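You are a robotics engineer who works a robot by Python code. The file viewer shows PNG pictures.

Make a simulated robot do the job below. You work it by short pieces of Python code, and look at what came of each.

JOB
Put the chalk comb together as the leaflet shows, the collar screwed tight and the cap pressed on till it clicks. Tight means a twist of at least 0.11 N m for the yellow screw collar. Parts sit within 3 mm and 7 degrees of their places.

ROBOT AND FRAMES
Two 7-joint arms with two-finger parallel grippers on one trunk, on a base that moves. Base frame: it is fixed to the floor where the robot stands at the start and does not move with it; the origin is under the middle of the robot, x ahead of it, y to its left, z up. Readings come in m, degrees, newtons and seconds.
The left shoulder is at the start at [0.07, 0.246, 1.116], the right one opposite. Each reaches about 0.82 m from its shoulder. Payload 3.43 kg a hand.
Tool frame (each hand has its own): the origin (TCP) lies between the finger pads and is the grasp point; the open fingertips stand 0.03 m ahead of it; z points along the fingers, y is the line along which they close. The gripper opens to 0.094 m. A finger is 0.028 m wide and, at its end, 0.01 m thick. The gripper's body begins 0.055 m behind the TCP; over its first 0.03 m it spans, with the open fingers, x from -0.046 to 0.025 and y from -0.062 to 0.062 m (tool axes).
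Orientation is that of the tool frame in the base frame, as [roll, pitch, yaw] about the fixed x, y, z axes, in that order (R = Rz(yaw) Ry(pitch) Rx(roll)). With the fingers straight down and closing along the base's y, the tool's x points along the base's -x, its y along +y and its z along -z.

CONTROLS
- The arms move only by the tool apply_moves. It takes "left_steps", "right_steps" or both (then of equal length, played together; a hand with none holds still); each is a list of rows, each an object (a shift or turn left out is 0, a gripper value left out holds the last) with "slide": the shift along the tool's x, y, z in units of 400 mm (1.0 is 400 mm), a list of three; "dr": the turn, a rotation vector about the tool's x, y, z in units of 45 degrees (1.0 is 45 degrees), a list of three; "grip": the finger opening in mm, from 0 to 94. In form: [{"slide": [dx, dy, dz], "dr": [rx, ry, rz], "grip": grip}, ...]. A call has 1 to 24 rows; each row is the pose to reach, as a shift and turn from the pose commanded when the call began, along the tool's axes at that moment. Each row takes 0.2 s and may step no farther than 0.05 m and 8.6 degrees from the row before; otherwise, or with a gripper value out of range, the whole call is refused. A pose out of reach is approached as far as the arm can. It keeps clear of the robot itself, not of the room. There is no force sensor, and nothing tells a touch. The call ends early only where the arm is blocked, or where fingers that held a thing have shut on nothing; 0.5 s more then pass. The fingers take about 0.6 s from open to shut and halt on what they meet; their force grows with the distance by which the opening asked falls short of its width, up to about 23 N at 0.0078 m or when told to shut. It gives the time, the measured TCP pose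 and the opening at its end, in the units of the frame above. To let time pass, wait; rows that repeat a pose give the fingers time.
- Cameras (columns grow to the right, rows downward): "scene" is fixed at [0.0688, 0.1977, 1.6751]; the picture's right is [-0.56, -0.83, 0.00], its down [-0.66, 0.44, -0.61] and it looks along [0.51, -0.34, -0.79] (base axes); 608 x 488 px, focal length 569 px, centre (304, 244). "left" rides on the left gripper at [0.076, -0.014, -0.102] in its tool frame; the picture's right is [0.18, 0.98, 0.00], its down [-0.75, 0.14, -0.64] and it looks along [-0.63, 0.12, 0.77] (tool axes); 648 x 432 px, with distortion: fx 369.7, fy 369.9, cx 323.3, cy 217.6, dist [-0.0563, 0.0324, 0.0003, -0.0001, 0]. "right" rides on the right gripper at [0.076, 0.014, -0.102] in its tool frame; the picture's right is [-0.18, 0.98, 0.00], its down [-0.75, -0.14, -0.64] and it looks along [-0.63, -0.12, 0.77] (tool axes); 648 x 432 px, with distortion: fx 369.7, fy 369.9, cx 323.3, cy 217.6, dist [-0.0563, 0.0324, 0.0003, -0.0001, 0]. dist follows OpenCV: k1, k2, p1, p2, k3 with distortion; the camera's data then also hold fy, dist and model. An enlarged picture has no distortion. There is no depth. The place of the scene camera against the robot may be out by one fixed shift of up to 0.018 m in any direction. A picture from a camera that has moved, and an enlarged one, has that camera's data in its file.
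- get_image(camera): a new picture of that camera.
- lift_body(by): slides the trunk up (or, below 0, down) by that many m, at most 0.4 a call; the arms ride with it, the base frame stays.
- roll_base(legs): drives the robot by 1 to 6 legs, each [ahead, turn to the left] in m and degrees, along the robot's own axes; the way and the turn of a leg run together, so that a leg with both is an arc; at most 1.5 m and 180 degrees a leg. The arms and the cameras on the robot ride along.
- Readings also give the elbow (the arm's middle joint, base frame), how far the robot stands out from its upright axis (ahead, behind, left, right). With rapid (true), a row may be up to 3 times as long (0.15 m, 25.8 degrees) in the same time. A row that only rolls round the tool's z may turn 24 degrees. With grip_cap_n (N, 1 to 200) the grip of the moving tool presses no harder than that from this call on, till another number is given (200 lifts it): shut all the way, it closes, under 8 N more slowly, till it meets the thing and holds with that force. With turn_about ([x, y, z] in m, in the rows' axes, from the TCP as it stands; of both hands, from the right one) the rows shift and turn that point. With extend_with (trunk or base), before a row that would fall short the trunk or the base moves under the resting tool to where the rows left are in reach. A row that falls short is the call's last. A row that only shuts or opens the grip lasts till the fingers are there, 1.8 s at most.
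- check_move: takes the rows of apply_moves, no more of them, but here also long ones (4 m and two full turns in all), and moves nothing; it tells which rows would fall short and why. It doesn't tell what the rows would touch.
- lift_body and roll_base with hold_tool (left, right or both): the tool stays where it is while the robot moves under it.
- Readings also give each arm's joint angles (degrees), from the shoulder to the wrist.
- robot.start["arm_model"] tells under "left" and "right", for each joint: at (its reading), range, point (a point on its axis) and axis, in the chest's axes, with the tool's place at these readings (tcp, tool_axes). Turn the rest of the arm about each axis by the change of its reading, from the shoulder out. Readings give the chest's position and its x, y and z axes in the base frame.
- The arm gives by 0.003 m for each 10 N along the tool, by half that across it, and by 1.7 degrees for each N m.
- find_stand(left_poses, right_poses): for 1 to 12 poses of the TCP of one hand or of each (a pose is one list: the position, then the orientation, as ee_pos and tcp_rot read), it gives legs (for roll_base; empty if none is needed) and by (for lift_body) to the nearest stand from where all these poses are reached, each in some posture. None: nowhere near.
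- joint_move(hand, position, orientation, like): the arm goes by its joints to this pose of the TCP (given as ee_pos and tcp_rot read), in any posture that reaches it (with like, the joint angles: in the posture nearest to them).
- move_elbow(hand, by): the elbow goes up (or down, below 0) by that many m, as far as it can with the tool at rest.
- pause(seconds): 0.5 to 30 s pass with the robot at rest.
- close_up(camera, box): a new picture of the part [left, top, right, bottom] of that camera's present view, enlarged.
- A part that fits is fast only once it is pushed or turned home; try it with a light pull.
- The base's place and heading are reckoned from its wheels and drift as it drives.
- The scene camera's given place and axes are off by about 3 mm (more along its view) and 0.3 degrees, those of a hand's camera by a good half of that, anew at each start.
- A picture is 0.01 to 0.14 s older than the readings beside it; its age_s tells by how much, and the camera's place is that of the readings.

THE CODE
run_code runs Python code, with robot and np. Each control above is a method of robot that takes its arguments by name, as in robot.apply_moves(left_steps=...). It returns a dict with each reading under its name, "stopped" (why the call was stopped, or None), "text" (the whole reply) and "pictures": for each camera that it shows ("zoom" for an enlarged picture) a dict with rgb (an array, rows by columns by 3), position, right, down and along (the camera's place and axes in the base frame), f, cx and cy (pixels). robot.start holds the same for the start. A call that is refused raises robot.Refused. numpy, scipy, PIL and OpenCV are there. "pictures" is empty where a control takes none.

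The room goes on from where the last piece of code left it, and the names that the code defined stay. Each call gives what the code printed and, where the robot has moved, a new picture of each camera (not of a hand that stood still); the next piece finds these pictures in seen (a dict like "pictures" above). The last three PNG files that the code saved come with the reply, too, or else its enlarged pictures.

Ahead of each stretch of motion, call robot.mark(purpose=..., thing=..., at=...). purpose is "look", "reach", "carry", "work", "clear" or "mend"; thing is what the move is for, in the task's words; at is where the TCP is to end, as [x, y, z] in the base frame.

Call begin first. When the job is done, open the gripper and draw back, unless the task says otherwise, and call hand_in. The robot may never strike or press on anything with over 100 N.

Request:
begin()

```text
The code runs in /workdir/runs/start0.
time: 0.0
left_ee_pos: [0.5213, 0.1439, 1.1303]
left_tcp_rot: [179.9, 0.0, -180.0]
left_gripper_width: 0.0939
left_joint angles: [143.7, 23.0, 47.1, 83.5, -8.6, -102.5, 70.9]
left_elbow: [0.2483, 0.3383, 1.3263]
right_ee_pos: [0.345, -0.246, 1.1497]
right_tcp_rot: [179.8, 0.1, -179.9]
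right_gripper_width: 0.0937
right_joint angles: [167.0, 61.3, 48.5, 122.4, -5.5, -123.2, 94.3]
right_elbow: [0.1246, -0.4873, 1.268]
trunk travel left (down, up): [-0.696, 0.144]
robot x, y, heading: [0.0026, -0.0049, -0.3]
stands out: [0.578, 0.272, 0.419, 0.566]
chest position: [0.0001, -0.0007, 1.1166]
chest axes: [[1.0, 0.0, -0.0001], [0.0, 1.0, 0.0001], [0.0001, -0.0001, 1.0]]
at 0 s; pictures: scene, right, left
```

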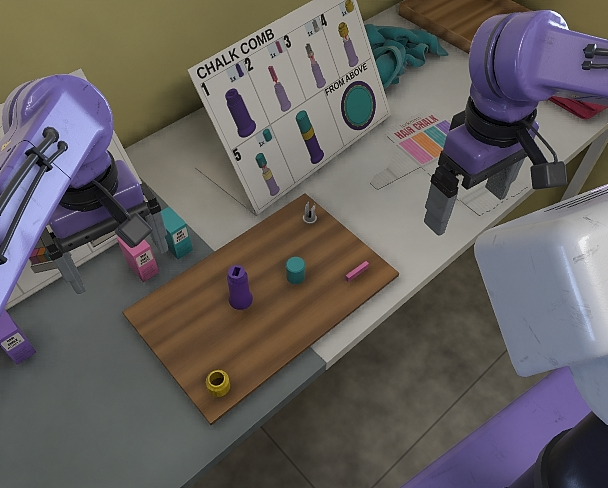

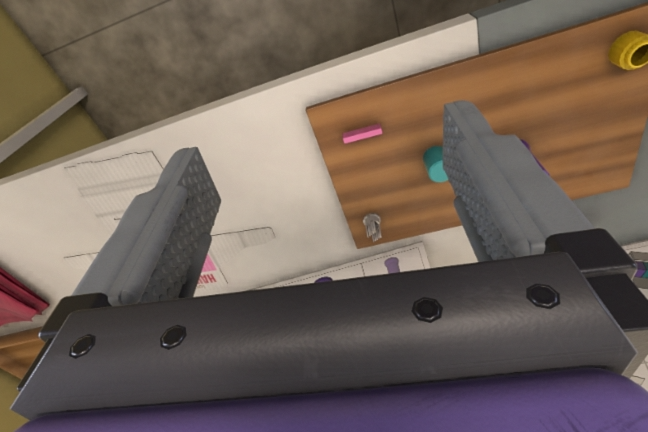

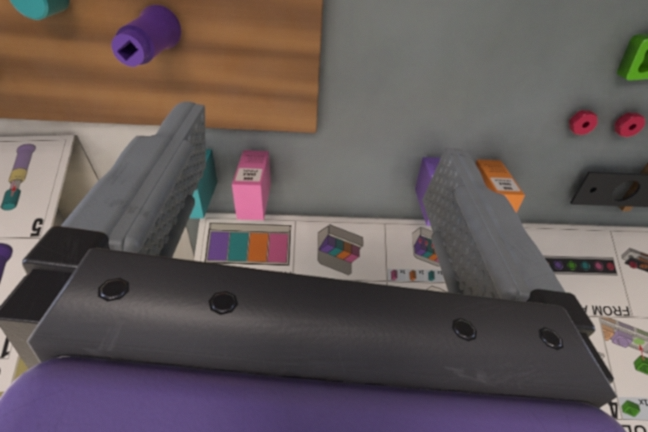

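```python
from PIL import Image
import os
def save(p,name):
    Image.fromarray(p['rgb']).save(name)
print(robot.start.keys())
print({k:v for k,v in robot.start['pictures']['scene'].items() if k!='rgb'})
r=robot.close_up(camera='scene',box=[180,0,400,220]); save(r['pictures']['zoom'],'a.png')
print(r['text']); print({k:v for k,v in r['pictures']['zoom'].items() if k!='rgb'}, r['pictures']['zoom']['rgb'].shape)
r=robot.close_up(camera='scene',box=[190,30,300,150]); save(r['pictures']['zoom'],'b.png')
r=robot.close_up(camera='scene',box=[270,0,380,110]); save(r['pictures']['zoom'],'c.png')
```

```text
dict_keys(['stopped', 'text', 'time', 'left_ee_pos', 'left_tcp_rot', 'left_gripper_width', 'left_joint angles', 'left_elbow', 'right_ee_pos', 'right_tcp_rot', 'right_gripper_width', 'right_joint angles', 'right_elbow', 'trunk travel left (down, up)', 'robot x, y, heading', 'stands out', 'chest position', 'chest axes', 'pictures', 'arm_model'])
{'position': array([0.0688, 0.1977, 1.6751]), 'right': array([-0.556 , -0.8312,  0.    ]), 'down': array([-0.6595,  0.4411, -0.6087]), 'along': array([ 0.506 , -0.3384, -0.7934]), 'f': 569.3, 'cx': 304.0, 'cy': 244.0, 'age_s': 0.034}
2.22 times; it has an f, cx and cy of its own
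{'position': array([0.0688, 0.1977, 1.6751]), 'right': array([-0.556 , -0.8312,  0.    ]), 'down': array([-0.6595,  0.4411, -0.6087]), 'along': array([ 0.506 , -0.3384, -0.7934]), 'f': 1262.8, 'cx': 335.1, 'cy': 541.2, 'age_s': 0.034} (488, 608, 3)
at 0 s; pictures: a.png, b.png, c.png
```

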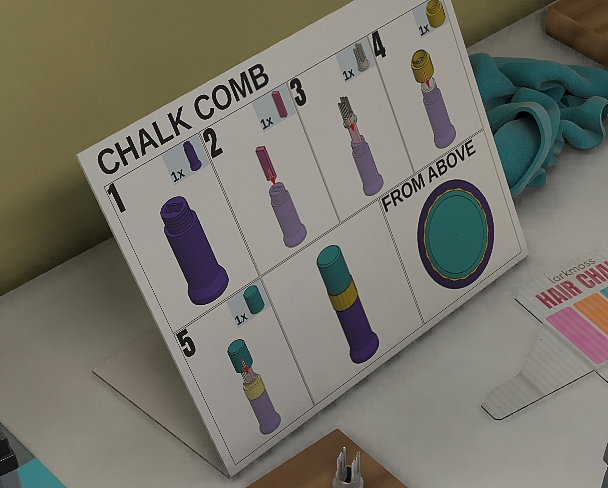

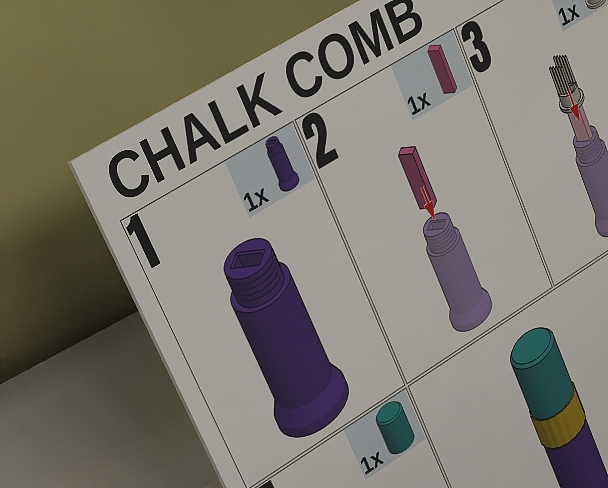

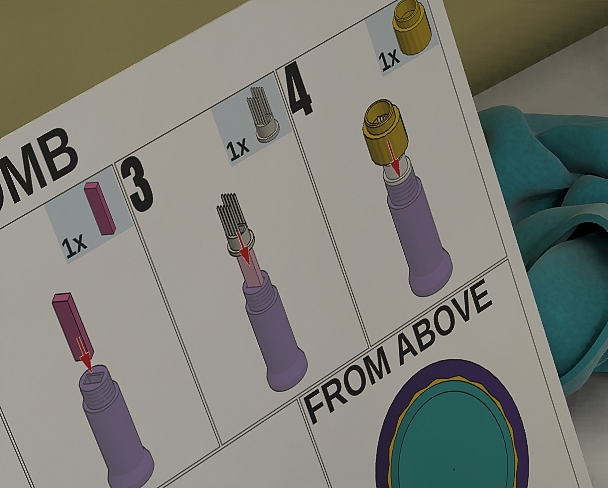

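```python
def zoom(cam,box,name=None,scale=None):
    r=robot.close_up(camera=cam,box=[int(b) for b in box]); p=r['pictures']['zoom']
    if name:
        im=Image.fromarray(p['rgb'])
        if scale: im=im.resize((int(im.width*scale),int(im.height*scale)),Image.LANCZOS)
        im.save(name)
    return p
zoom('scene',[288,32,338,96],'a.png',1.7)
zoom('scene',[322,14,372,76],'b.png',1.7)
zoom('scene',[235,125,305,200],'c.png',1.7)
```

```text
at 0 s; pictures: a.png, b.png, c.png
```

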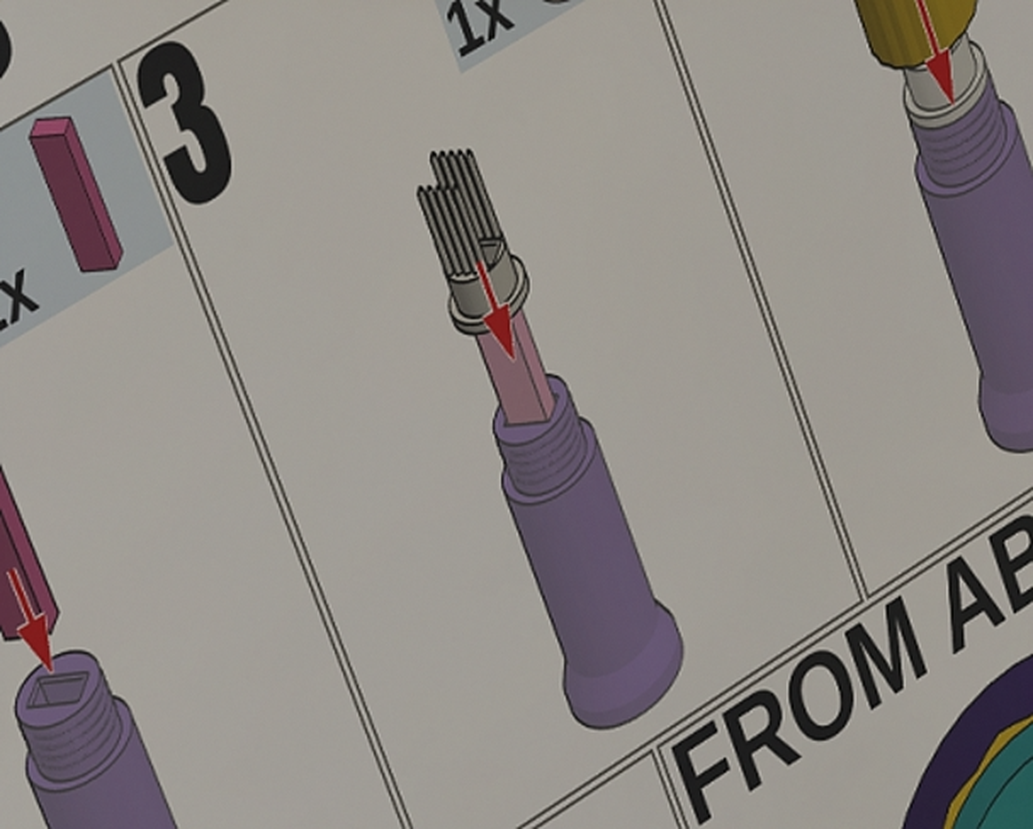

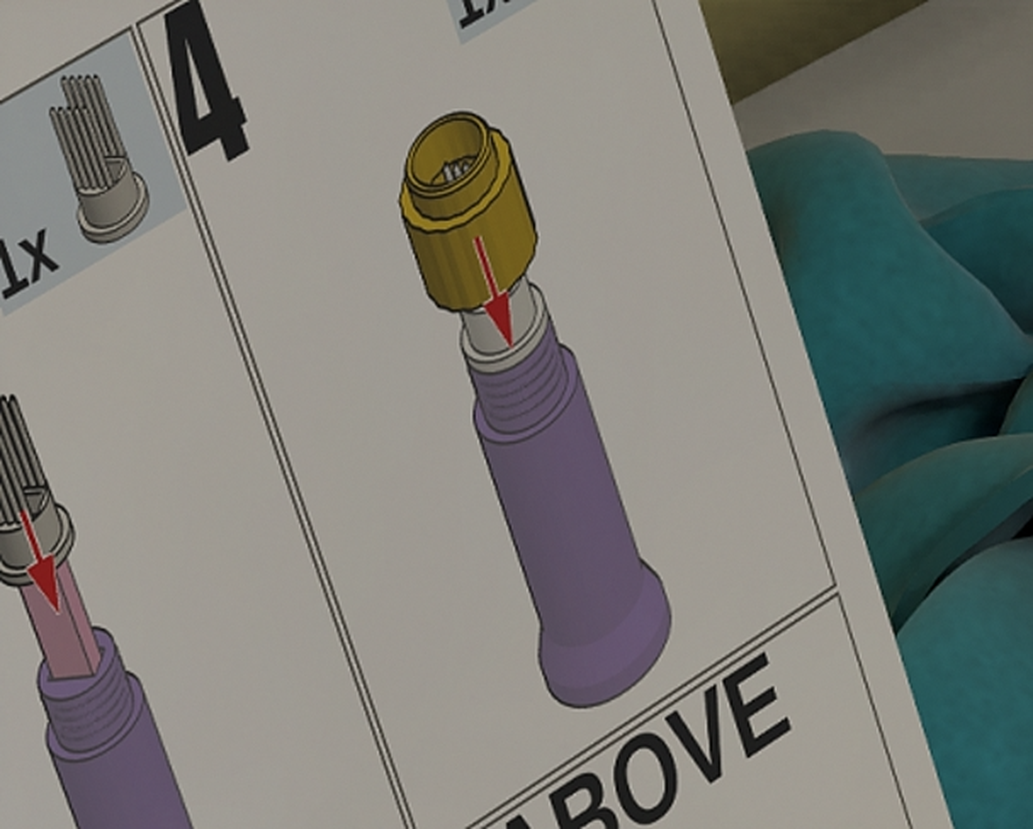

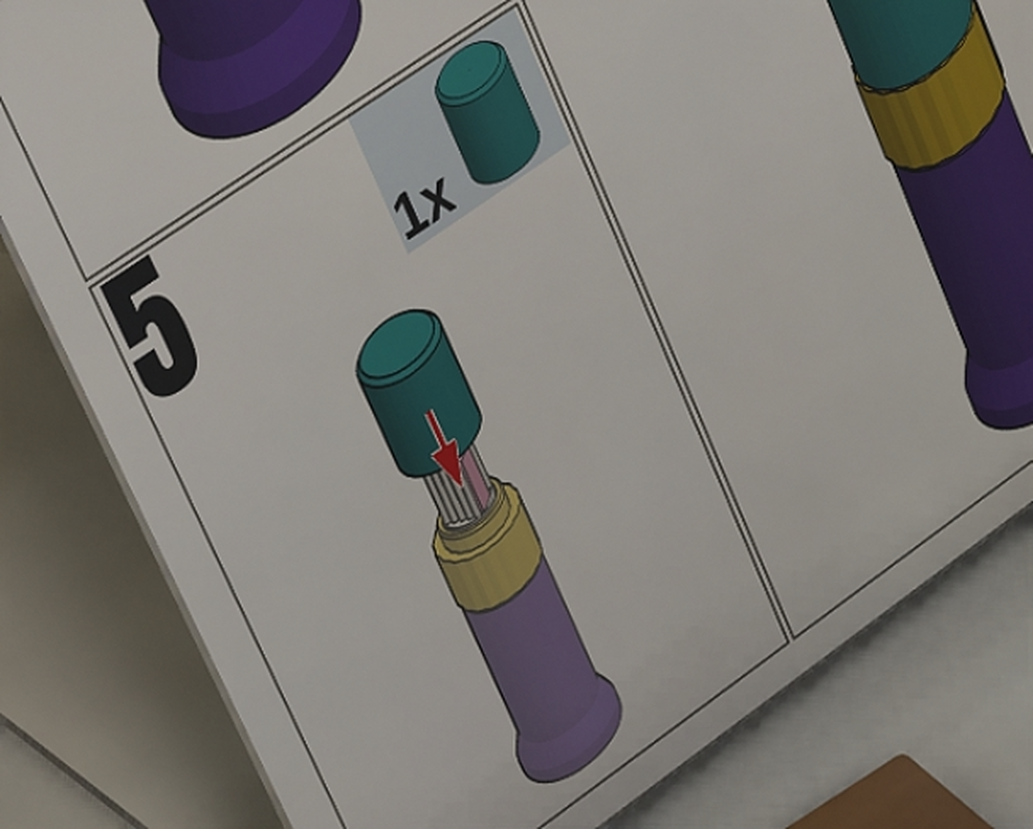

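```python
Z={}
Z['body']=zoom('scene',[205,257,275,317],'a.png',1.7)
Z['comb']=zoom('scene',[285,192,335,232],'b.png',1.7)
Z['collar']=zoom('scene',[193,363,243,403],'c.png',1.7)
for k,p in Z.items(): print(k,p['f'],p['cx'],p['cy'])
```

```text
body 4630.4 824.5 -105.7
comb 6922.8 231.0 633.1
collar 6922.8 1349.8 -1446.2
at 0 s; pictures: a.png, b.png, c.png
```

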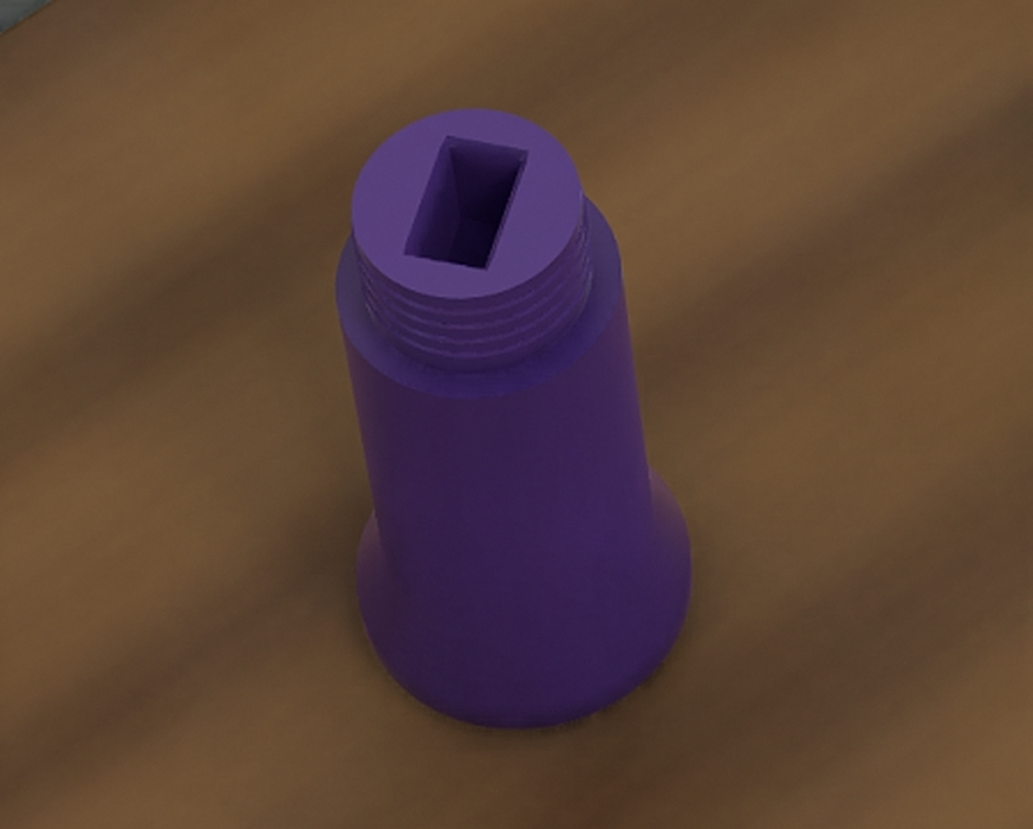

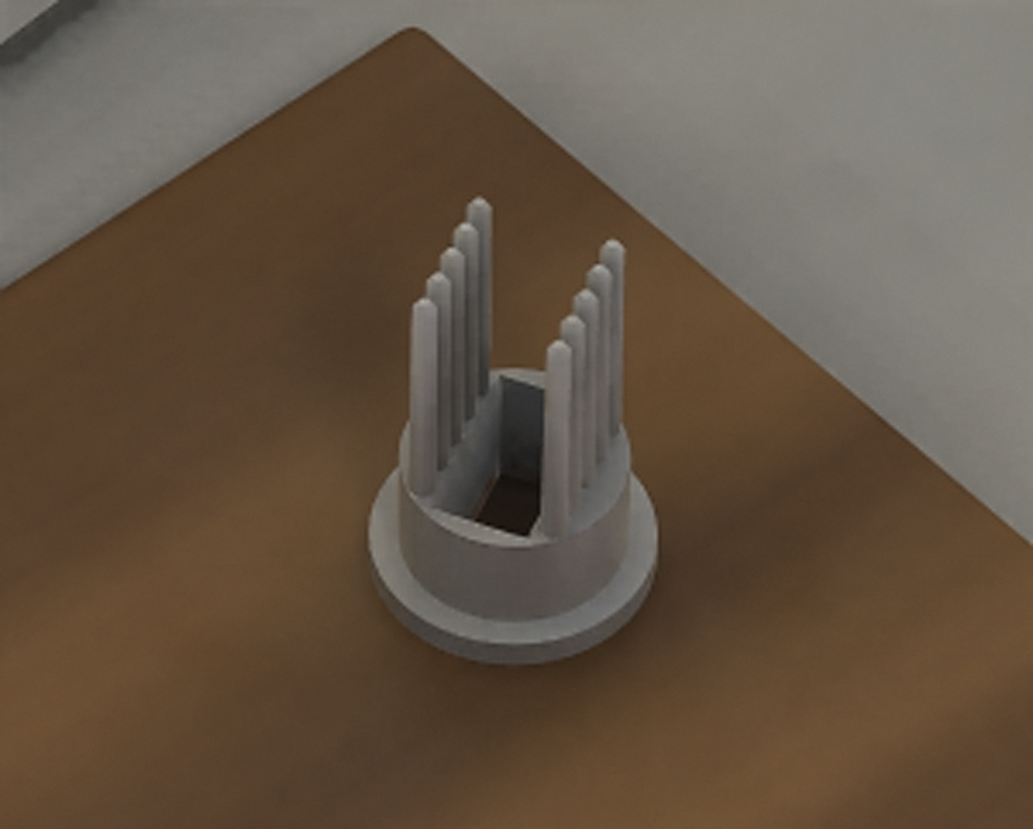

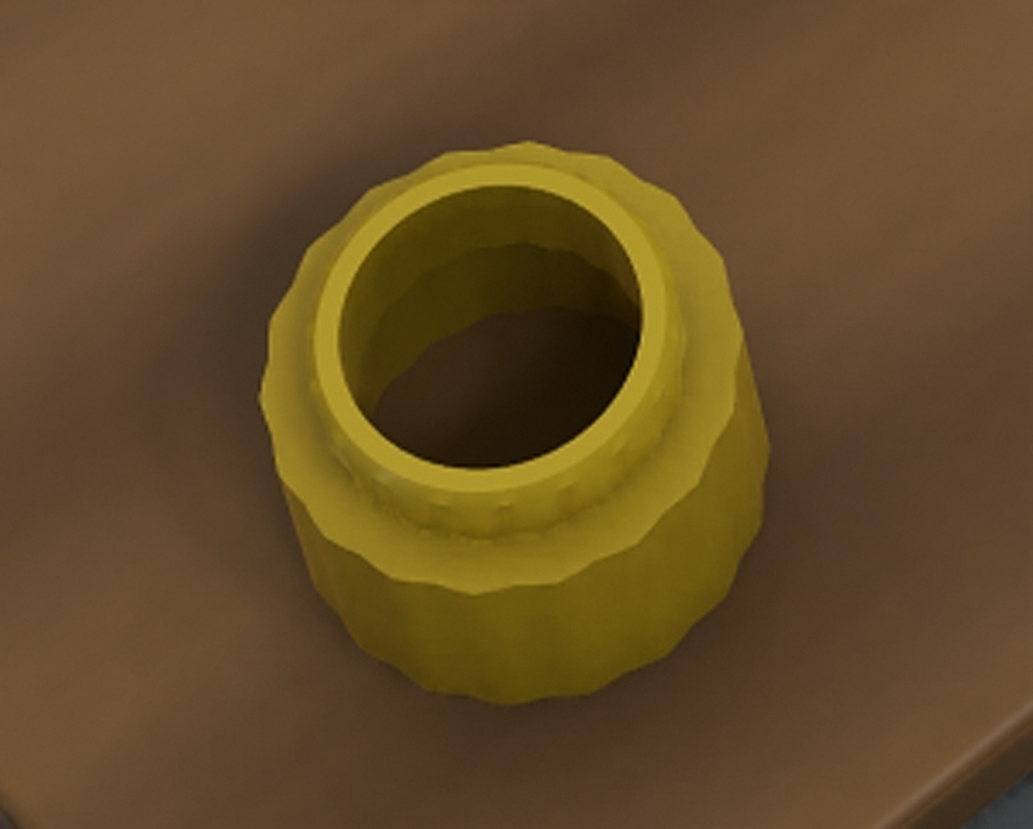

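```python
Z['chalk']=zoom('scene',[333,251,383,291],'a.png',1.7)
Z['cap']=zoom('scene',[271,250,321,290],'b.png',1.7)
Z['Lbody']=zoom('left',[95,0,203,72],'c.png',1.7)
for k,p in Z.items(): print(k,{a:b for a,b in p.items() if a!='rgb'})
```

```text
body {'position': array([0.0688, 0.1977, 1.6751]), 'right': array([-0.556 , -0.8312,  0.    ]), 'down': array([-0.6595,  0.4411, -0.6087]), 'along': array([ 0.506 , -0.3384, -0.7934]), 'f': 4630.4, 'cx': 824.5, 'cy': -105.7, 'age_s': 0.034}
comb {'position': array([0.0688, 0.1977, 1.6751]), 'right': array([-0.556 , -0.8312,  0.    ]), 'down': array([-0.6595,  0.4411, -0.6087]), 'along': array([ 0.506 , -0.3384, -0.7934]), 'f': 6922.8, 'cx': 231.0, 'cy': 633.1, 'age_s': 0.034}
collar {'position': array([0.0688, 0.1977, 1.6751]), 'right': array([-0.556 , -0.8312,  0.    ]), 'down': array([-0.6595,  0.4411, -0.6087]), 'along': array([ 0.506 , -0.3384, -0.7934]), 'f': 6922.8, 'cx': 1349.8, 'cy': -1446.2, 'age_s': 0.034}
chalk {'position': array([0.0688, 0.1977, 1.6751]), 'right': array([-0.556 , -0.8312,  0.    ]), 'down': array([-0.6595,  0.4411, -0.6087]), 'along': array([ 0.506 , -0.3384, -0.7934]), 'f': 6922.8, 'cx': -352.6, 'cy': -84.3, 'age_s': 0.034}
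cap {'position': array([0.0688, 0.1977, 1.6751]), 'right': array([-0.556 , -0.8312,  0.    ]), 'down': array([-0.6595,  0.4411, -0.6087]), 'along': array([ 0.506 , -0.3384, -0.7934]), 'f': 6922.8, 'cx': 401.3, 'cy': -72.2, 'age_s': 0.034}
Lbody {'position': array([0.4462, 0.129 , 1.2317]), 'right': array([-0.1846,  0.9828,  0.0011]), 'down': array([0.7528, 0.1406, 0.643 ]), 'along': array([ 0.6318,  0.1195, -0.7659]), 'f': 2136.5, 'cx': 1351.9, 'cy': 1288.3, 'age_s': 0.033}
at 0 s; pictures: a.png, b.png, c.png
```

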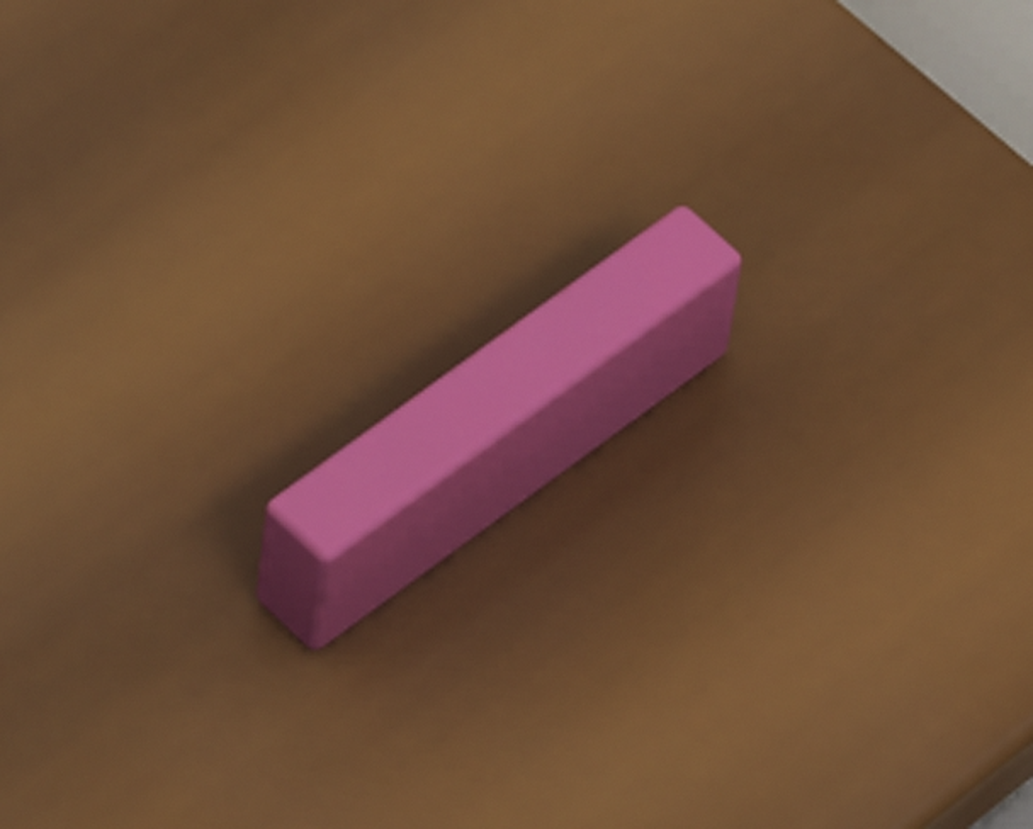

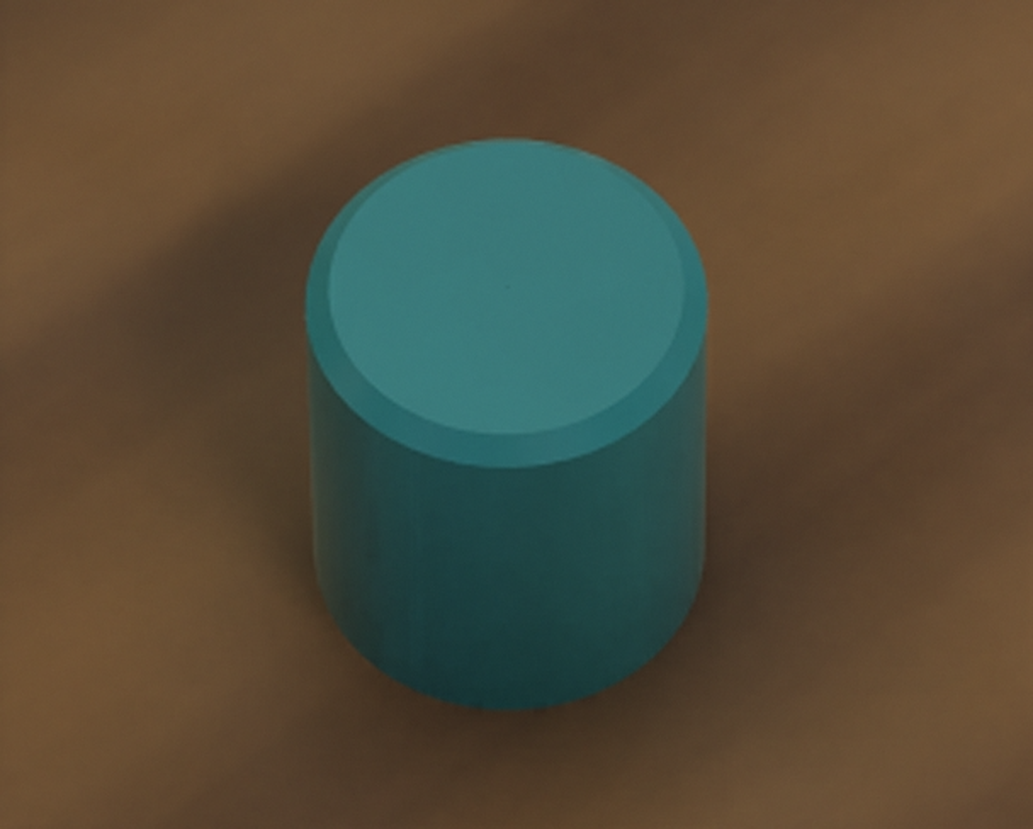

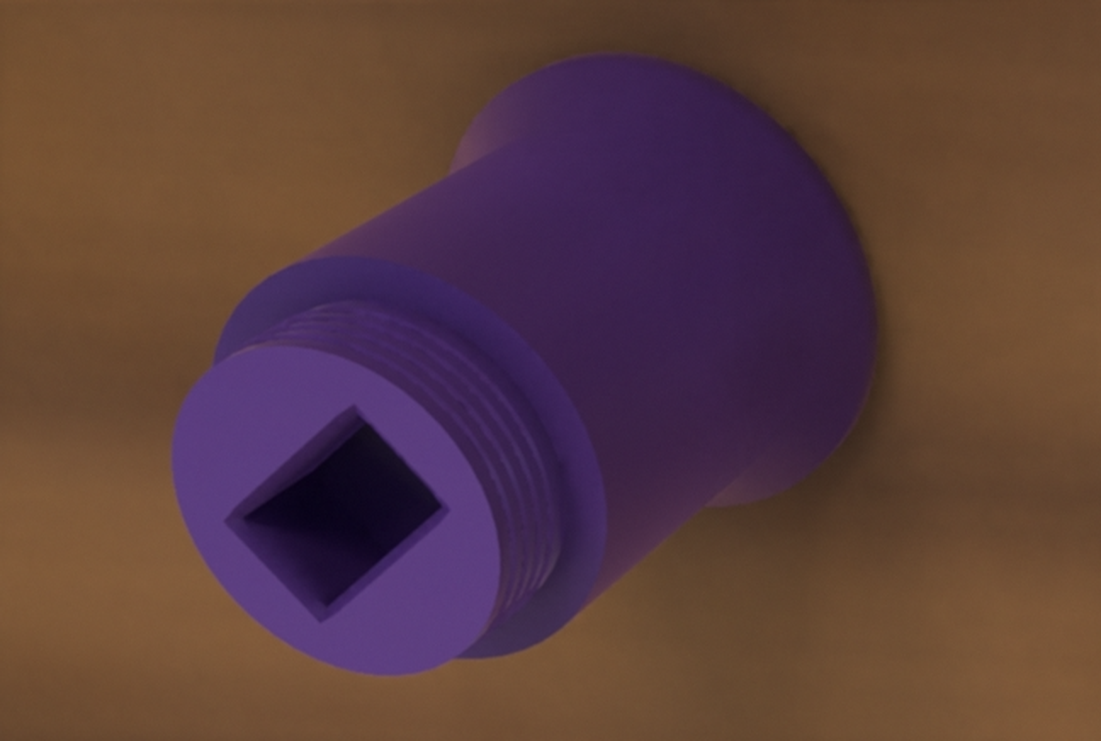

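```python
Z['Rchalk']=zoom('right',[326,110,398,158],'a.png',1.7)
Z['Rcomb']=zoom('right',[336,203,408,251],'b.png',1.7)
Z['Rcollar']=zoom('right',[570,25,648,77],'c.png',1.7)
for k in ['Rchalk','Rcomb','Rcollar']: print(k,{a:b for a,b in Z[k].items() if a!='rgb'})
print(robot.start['arm_model'])
```

```text
Rchalk {'position': array([ 0.2693, -0.232 ,  1.2526]), 'right': array([ 1.838e-01,  9.830e-01, -9.000e-04]), 'down': array([ 0.7529, -0.1402,  0.6431]), 'along': array([ 0.6319, -0.1189, -0.7659]), 'f': 3304.6, 'cx': -24.5, 'cy': 968.9, 'age_s': 0.024}
Rcomb {'position': array([ 0.2693, -0.232 ,  1.2526]), 'right': array([ 1.838e-01,  9.830e-01, -9.000e-04]), 'down': array([ 0.7529, -0.1402,  0.6431]), 'along': array([ 0.6319, -0.1189, -0.7659]), 'f': 3312.3, 'cx': -113.5, 'cy': 133.5, 'age_s': 0.024}
Rcollar {'position': array([ 0.2693, -0.232 ,  1.2526]), 'right': array([ 1.838e-01,  9.830e-01, -9.000e-04]), 'down': array([ 0.7529, -0.1402,  0.6431]), 'along': array([ 0.6319, -0.1189, -0.7659]), 'f': 2978.3, 'cx': -2034.1, 'cy': 1592.7, 'age_s': 0.024}
{'left': {'at': [143.75, 22.99, 47.07, 83.51, -8.62, -102.52, 70.87], 'range': [[-66.0, 170.0], [-23.0, 147.0], [-147.0, 147.0], [2.0, 144.0], [-164.0, 164.0], [-164.0, 164.0], [-172.0, 172.0]], 'point': [[0.0699, 0.1772, 0.0001], [0.0699, 0.2464, 0.0001], [0.1171, 0.2803, 0.0645], [0.2488, 0.3394, 0.2099], [0.3454, 0.2863, 0.2231], [0.5217, 0.144, 0.2033], [0.5218, 0.144, 0.1483]], 'axis': [[0.0, -1.0, 0.0001], [-0.8065, 0.0, 0.5913], [-0.5443, -0.3906, -0.7424], [0.4332, 0.627, -0.6474], [-0.7753, 0.6255, 0.087], [-0.8183, -0.2842, 0.4996], [-0.0007, 0.0, 1.0]], 'slides': [False, False, False, False, False, False, False], 'tcp': [0.5219, 0.144, 0.0133], 'tool_axes': [[-1.0, -0.0005, -0.0007], [-0.0005, 1.0, 0.0],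 [0.0007, 0.0, -1.0]]}, 'right': {'at': [166.98, 61.26, 48.47, 122.45, -5.47, -123.15, 94.34], 'range': [[-66.0, 170.0], [-23.0, 147.0], [-147.0, 147.0], [2.0, 144.0], [-164.0, 164.0], [-164.0, 164.0], [-172.0, 172.0]], 'point': [[0.0699, -0.177, 0.0001], [0.0699, -0.2462, 0.0001], [0.0793, -0.3224, 0.0408], [0.1248, -0.4894, 0.1503], [0.2056, -0.4227, 0.1872], [0.3447, -0.2466, 0.2241], [0.3449, -0.2466, 0.1691]], 'axis': [[0.0, -1.0, 0.0001], [0.9743, 0.0, -0.2252], [0.1083, -0.8767, 0.4686], [-0.5984, 0.3189, 0.735], [0.6118, 0.7742, 0.1622], [0.8645, 0.0672, -0.4981], [0.0023, 0.0011, -1.0]], 'slides': [False, False, False, False, False, False, False], 'tcp': [0.3452, -0.2464, 0.0341], 'tool_axes': [[-1.0, -0.0013, -0.0023], [-0.0013, 1.0, 0.0011], [0.0023, 0.0011, -1.0]]}}
at 0 s; pictures: a.png, b.png, c.png
```

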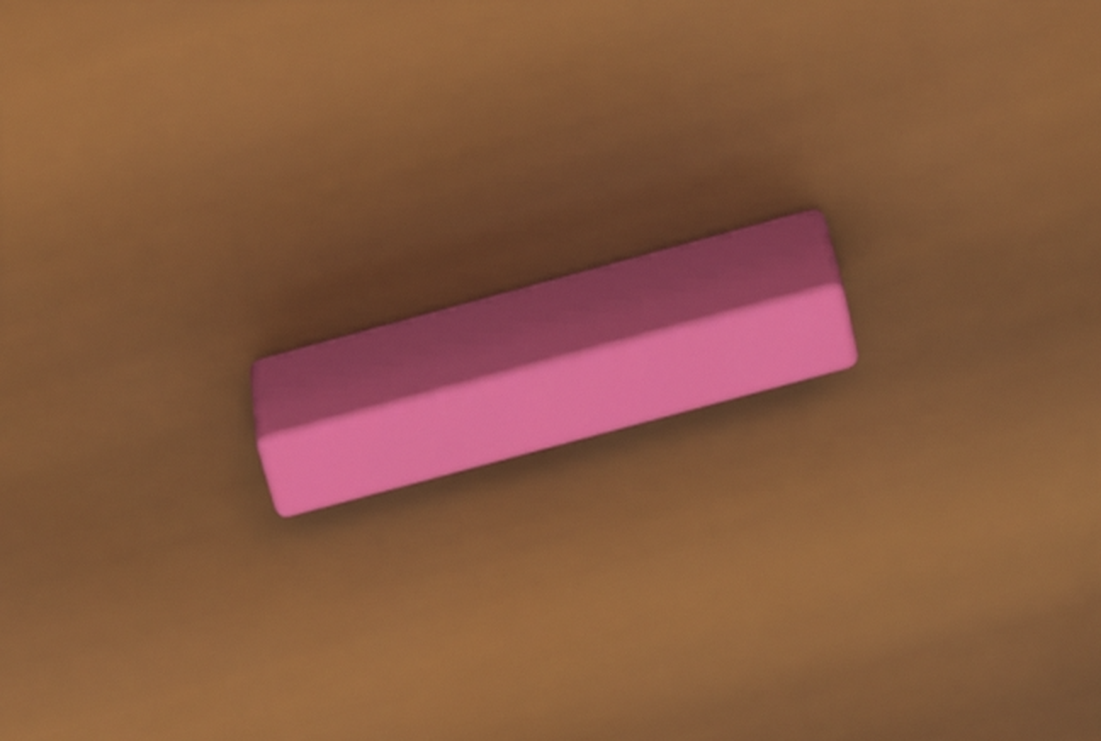

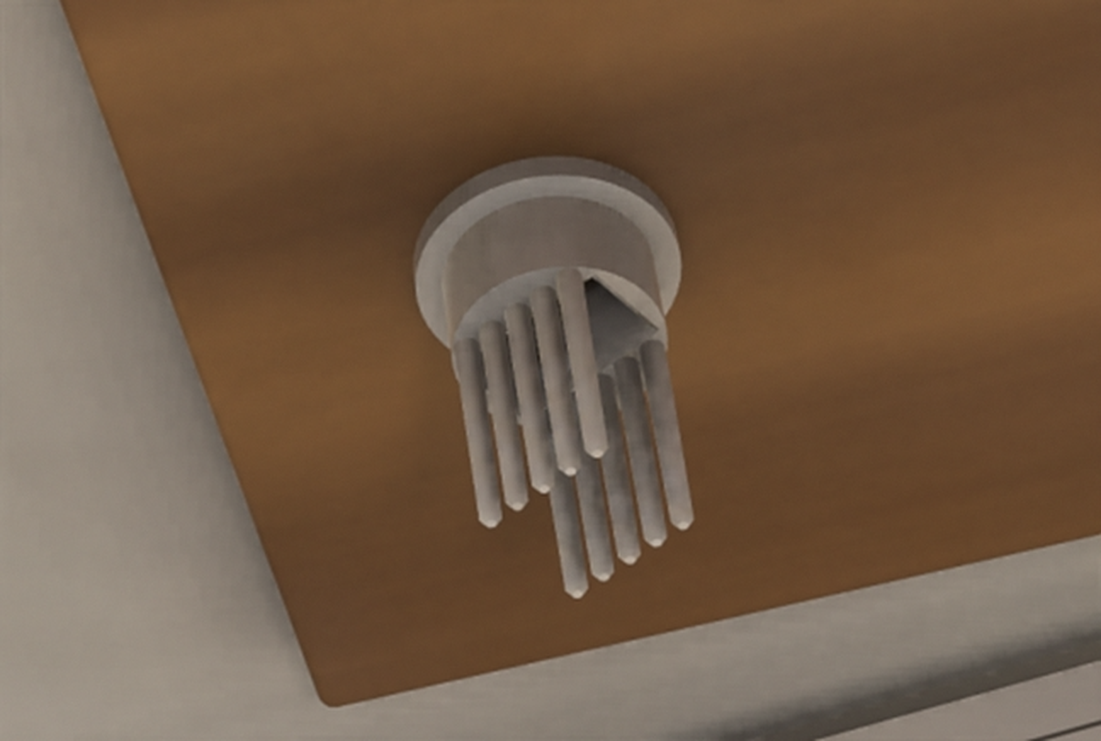

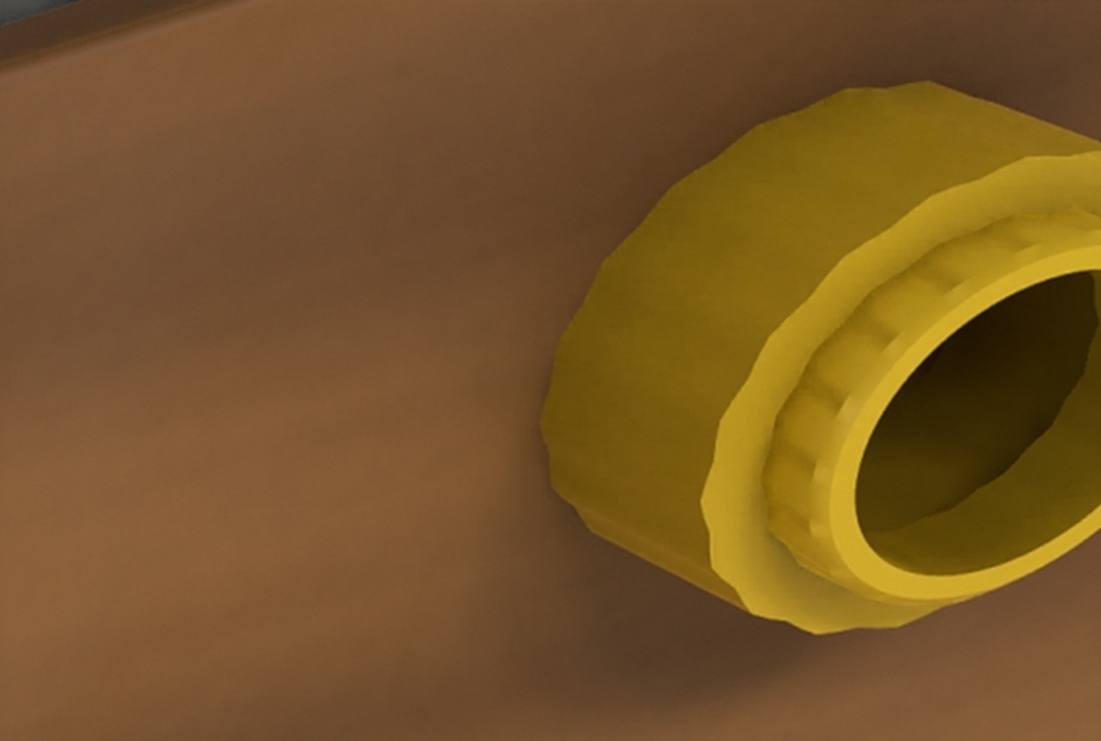

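```python
import cv2
from scipy.spatial.transform import Rotation as Rot
from scipy.optimize import least_squares
def montage(ps,name,cols=2):
    H=max(p['rgb'].shape[0] for p in ps); W=max(p['rgb'].shape[1] for p in ps)
    rows=(len(ps)+cols-1)//cols
    M=np.zeros((H*rows,W*cols,3),np.uint8)
    for i,p in enumerate(ps):
        a=p['rgb']; M[(i//cols)*H:(i//cols)*H+a.shape[0],(i%cols)*W:(i%cols)*W+a.shape[1]]=a
    Image.fromarray(M).save(name); print(name,W,H)
def zs(u,v,w=100): return zoom('scene',[u-w/2,v-w*.4,u+w/2,v+w*.4])
def zh(c,u,v,w=108): 
    u=min(max(u,w/2),648-w/2); v=min(max(v,w/3),432-w/3)
    return zoom(c,[u-w/2,v-w/3,u+w/2,v+w/3])
Z['s1']=zs(125,312);Z['s2']=zs(397,274);Z['s3']=zs(257,214);Z['s4']=zs(326,368)
montage([Z['s1'],Z['s2'],Z['s3'],Z['s4']],'a.png')
Z['l1']=zh('left',317,131);Z['l2']=zh('left',75,137);Z['l3']=zh('left',40,10)
montage([Z['l1'],Z['l2'],Z['l3']],'b.png')
Z['r1']=zh('right',307,106);Z['r2']=zh('right',425,243);Z['r3']=zh('right',475,25);Z['r4']=zh('right',440,165)
montage([Z['r1'],Z['r2'],Z['r3'],Z['r4']],'c.png')
```

```text
a.png 608 488
b.png 648 436
c.png 648 436
at 0 s; pictures: a.png, b.png, c.png
```

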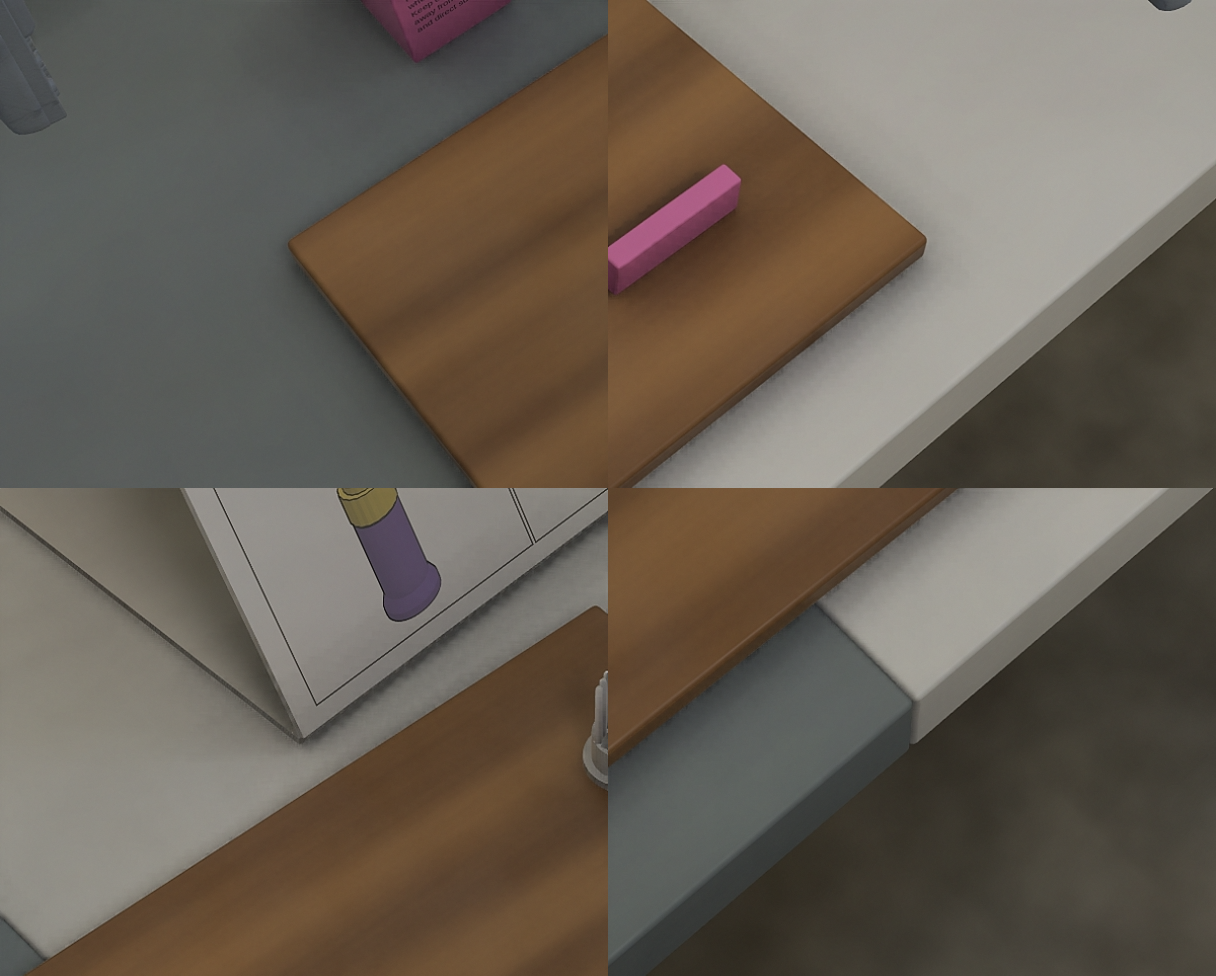

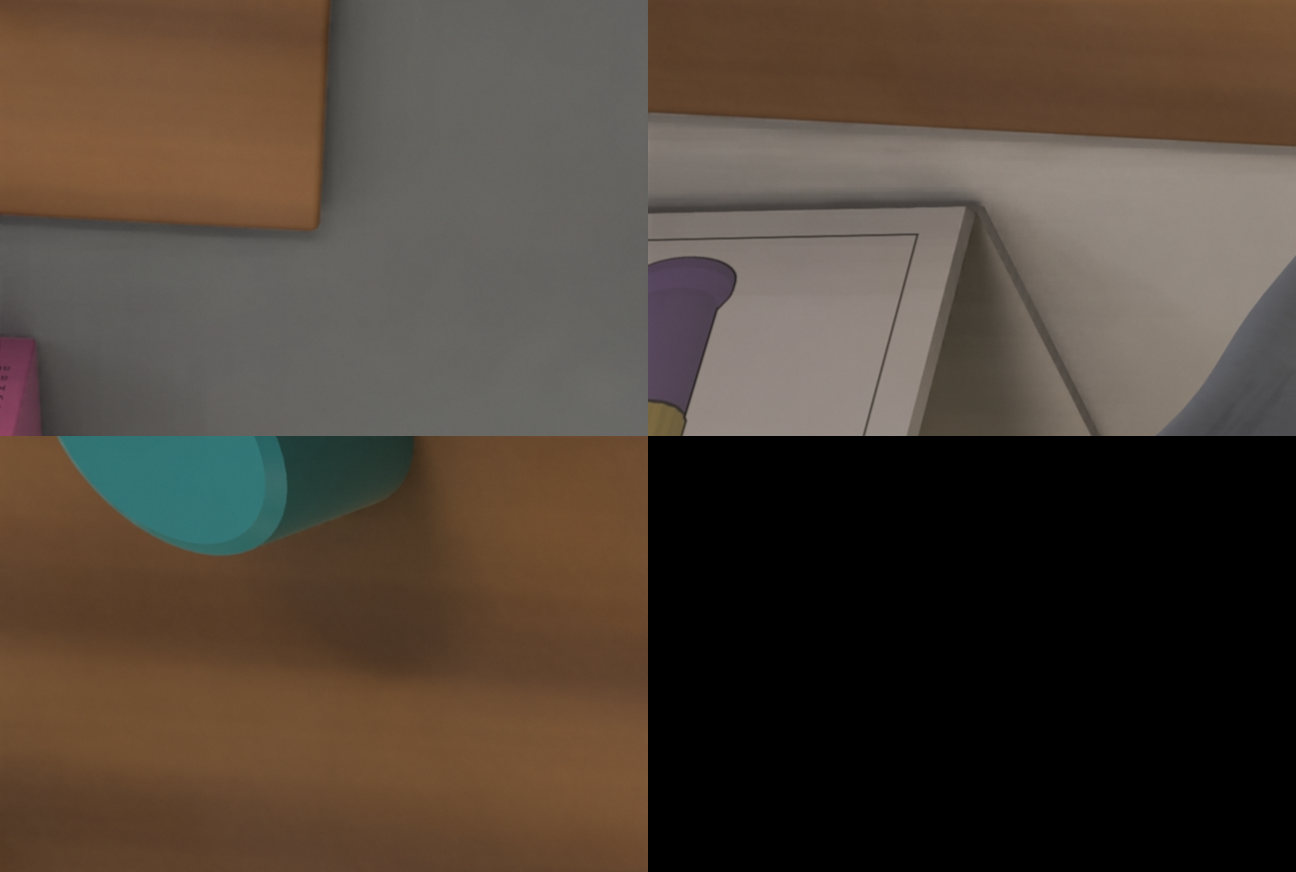

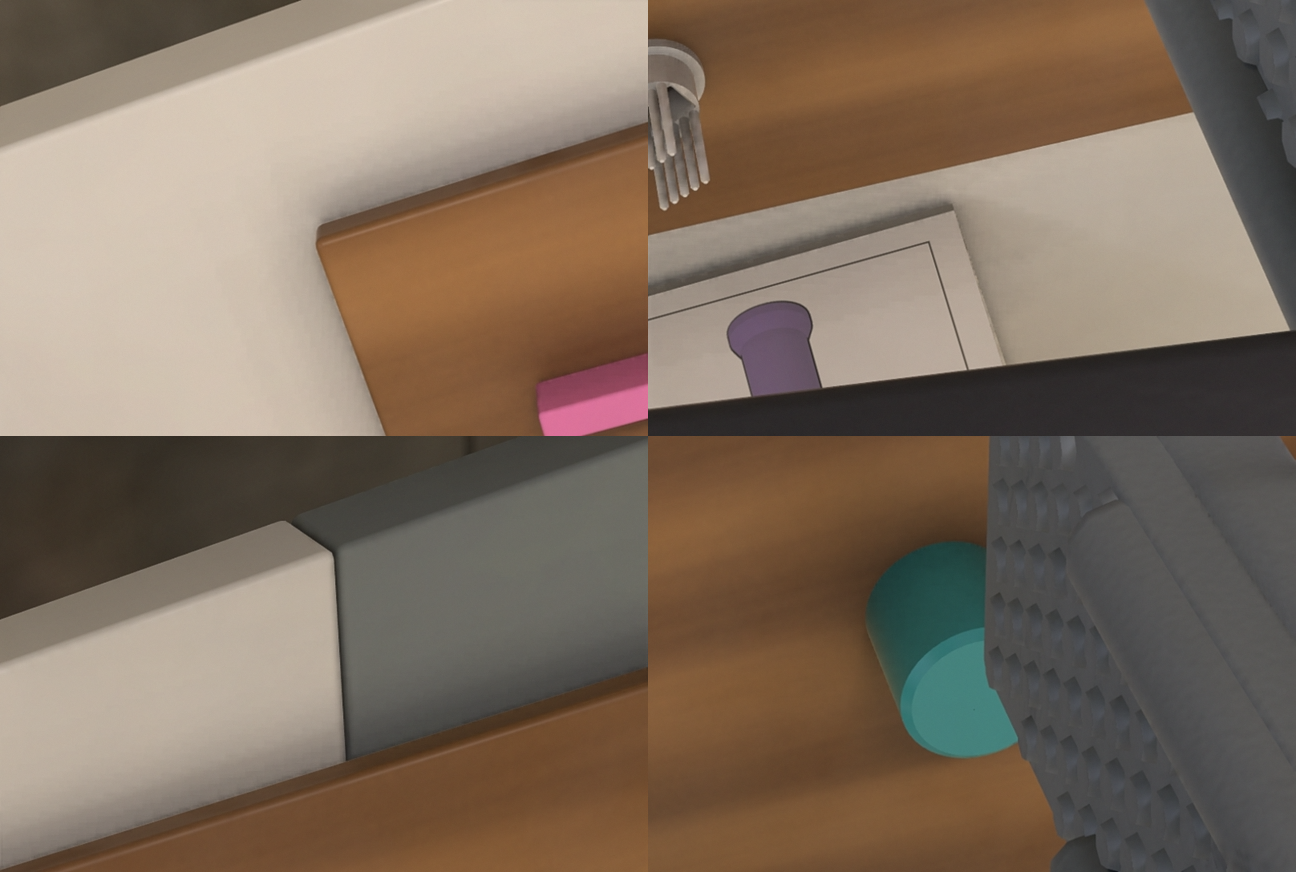

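```python
np.set_printoptions(precision=4,suppress=True,linewidth=160)
def camR(p):
    M=np.stack([p['right'],p['down'],p['along']],1); U,_,Vt=np.linalg.svd(M); return U@Vt
def nrm(p,u,v,s=1.0):
    u=(u+.5)/s-.5 if s!=1 else u; v=(v+.5)/s-.5 if s!=1 else v
    return np.array([(u-p['cx'])/p['f'],(v-p['cy'])/p['f']])
S=1033/608; Hs=1101/648
obs=[] # name, cam, normalized
def ob(n,c,k,u,v,s=1.0): obs.append((n,c,nrm(Z[k],u,v,s)))
for n,a,b in [('hA',(447,136),(321,623)),('hB',(529,151),(225,520)),('hC',(487,269),(355,404)),('hD',(404,254),(449,509))]:
    ob(n,'scene','body',*a,S); ob(n,'left','Lbody',*b,Hs)
for n,a,b in [('c1',(683,204),(281,519)),('c2',(742,257),(258,437)),('c3',(328,562),(840,282)),('c4',(267,506),(859,364))]:
    ob(n,'scene','chalk',*a,S); ob(n,'right','Rchalk',*b,Hs)
for n,a,b in [('t1',(479,200),(577,595)),('t2',(424,300),(682,527)),('t3',(612,242),(490,524)),('t4',(559,342),(596,455)),('bFR',(413,23),(324,709))]:
    ob(n,'scene','comb',*a,S); ob(n,'right','Rcomb',*b,Hs)
ob('bFL','scene','s1',287,243);ob('bFL','left','l1',319,230)
ob('bNR','scene','s2',928-608,238);ob('bNR','right','r1',316,243)
ob('leaf','scene','s3',316.5,705-488);ob('leaf','left','l2',917.5-648,234);ob('leaf','right','r2',929.5-648,241.5)
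ob('tab','scene','s4',915-608,701-488);ob('tab','right','r3',335,551-436)
ob('cap','scene','cap',507,287,S);ob('cap','right','r4',974-648,709-436)
P0={c:robot.start['pictures'][c] for c in ['scene','left','right']}
names=sorted({o[0] for o in obs})
def tri(rays):
    A=np.zeros((3,3));b=np.zeros(3)
    for o,d in rays:
        d=d/np.linalg.norm(d);M=np.eye(3)-np.outer(d,d);A+=M;b+=M@o
    return np.linalg.solve(A,b)
X0=np.array([tri([(P0[c]['position'],camR(P0[c])@np.r_[x,1]) for n,c,x in obs if n==m]) for m in names])
cams=['scene','left','right']
def unpack(x):
    C={c:(P0[c]['position']+x[6*i:6*i+3],Rot.from_rotvec(x[6*i+3:6*i+6]).as_matrix()@camR(P0[c])) for i,c in enumerate(cams)}
    return C,dict(zip(names,x[18:].reshape(-1,3)))
def res(x):
    C,X=unpack(x);r=[]
    for n,c,m in obs:
        q=C[c][1].T@(X[n]-C[c][0]); r+=list((q[:2]/q[2]-m)/((0.0003 if c=='scene' else 0.0006)*(2 if n[0]=='b' or n=='tab' else 1)))
    r+=list(x[0:3]/0.01)+list(x[3:6]/0.005)+list(x[6:9]/0.0017)+list(x[9:12]/0.003)+list(x[12:15]/0.0017)+list(x[15:18]/0.003)
    r+=[(X['bFL'][2]-X['bFR'][2])/0.0005,(X['bNR'][2]-X['bFR'][2])/0.0005]
    return np.array(r)
sol=least_squares(res,np.r_[np.zeros(18),X0.ravel()])
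C,X=unpack(sol.x);print(sol.cost,sol.x[:18].reshape(3,6))
cov=np.linalg.inv(sol.jac.T@sol.jac);sd=np.sqrt(np.diag(cov))
for i,n in enumerate(names): print(n,X[n],X0[i],sd[18+3*i:21+3*i])
```

```text
14.047318367469487 [[ 0.0023 -0.0144 -0.0064  0.0014  0.008  -0.0035]
 [ 0.0007  0.0005  0.001   0.0009 -0.001  -0.    ]
 [-0.0007 -0.     -0.0008 -0.0029 -0.0014  0.0016]]
bFL [0.6635 0.1619 0.8058] [0.6619 0.1688 0.8169] [0.003  0.0022 0.004 ]
bFR [ 0.7172 -0.258   0.8058] [ 0.7495 -0.2604  0.7784] [0.0035 0.0024 0.004 ]
bNR [ 0.4577 -0.2916  0.8058] [ 0.472  -0.2931  0.7857] [0.0019 0.0024 0.004 ]
c1 [ 0.5055 -0.2494  0.8215] [ 0.523  -0.2496  0.8   ] [0.0021 0.0021 0.0037]
c2 [ 0.4978 -0.2502  0.8213] [ 0.5148 -0.2504  0.8002] [0.002  0.0021 0.0037]
c3 [ 0.4922 -0.2005  0.8217] [ 0.5077 -0.198   0.8028] [0.002  0.0019 0.0036]
c4 [ 0.4998 -0.1996  0.8218] [ 0.5158 -0.1971  0.8026] [0.002  0.0019 0.0036]
cap [ 0.5587 -0.1302  0.8448] [ 0.5769 -0.1248  0.8268] [0.0023 0.0017 0.0034]
hA [ 0.5792 -0.0246  0.8944] [0.5557 0.0012 0.9488] [0.0023 0.0019 0.0036]
hB [ 0.5717 -0.0315  0.8944] [ 0.5507 -0.0062  0.9457] [0.0022 0.0019 0.0036]
hC [ 0.5598 -0.0188  0.8945] [0.5407 0.0047 0.9443] [0.0022 0.0019 0.0036]
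hD [ 0.5669 -0.0118  0.895 ] [0.5456 0.0121 0.9476] [0.0022 0.0019 0.0037]
leaf [ 0.729  -0.156   0.8083] [ 0.7342 -0.152   0.8079] [0.0034 0.0019 0.0039]
t1 [ 0.6637 -0.229   0.8479] [ 0.6915 -0.2293  0.8243] [0.003  0.0021 0.0035]
t2 [ 0.6565 -0.218   0.8477] [ 0.6834 -0.2175  0.8248] [0.0029 0.0021 0.0035]
t3 [ 0.6528 -0.2365  0.8476] [ 0.6803 -0.2372  0.8237] [0.0029 0.0022 0.0035]
t4 [ 0.6453 -0.2254  0.8478] [ 0.6719 -0.2254  0.8246] [0.0028 0.0021 0.0035]
tab [ 0.39   -0.0805  0.7959] [ 0.3991 -0.0733  0.7826] [0.0017 0.0016 0.0038]
at 0 s; pictures: none, as the robot has not moved
```

```python
Z['rh']=zoom('scene',[400,0,608,245],'a.png',2)
Z['lh']=zoom('scene',[0,70,200,310],'b.png',2)
Z['rf']=zoom('scene',[415,145,535,241],'c.png',2)
def onz(k,u,v,z,s=S,c='scene'):
    d=C[c][1]@np.r_[nrm(Z[k],u,v,s),1];o=C[c][0];return o+d*(z-o[2])/d[2]
print(onz('collar',490,327,0.836))
sp=P0['scene']; Z['S0']=sp
for n,u,v in [('pink',143,281),('teal',178,259),('purple',18,363),('bNL',211,422)]: print(n,onz('S0',u,v,0.796,1))
```

```text
[0.4492 0.0888 0.836 ]
pink [0.7099 0.1044 0.796 ]
teal [0.719  0.0291 0.796 ]
purple [0.6752 0.3439 0.796 ]
bNL [0.4093 0.126  0.796 ]
at 0 s; pictures: a.png, b.png, c.png
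```

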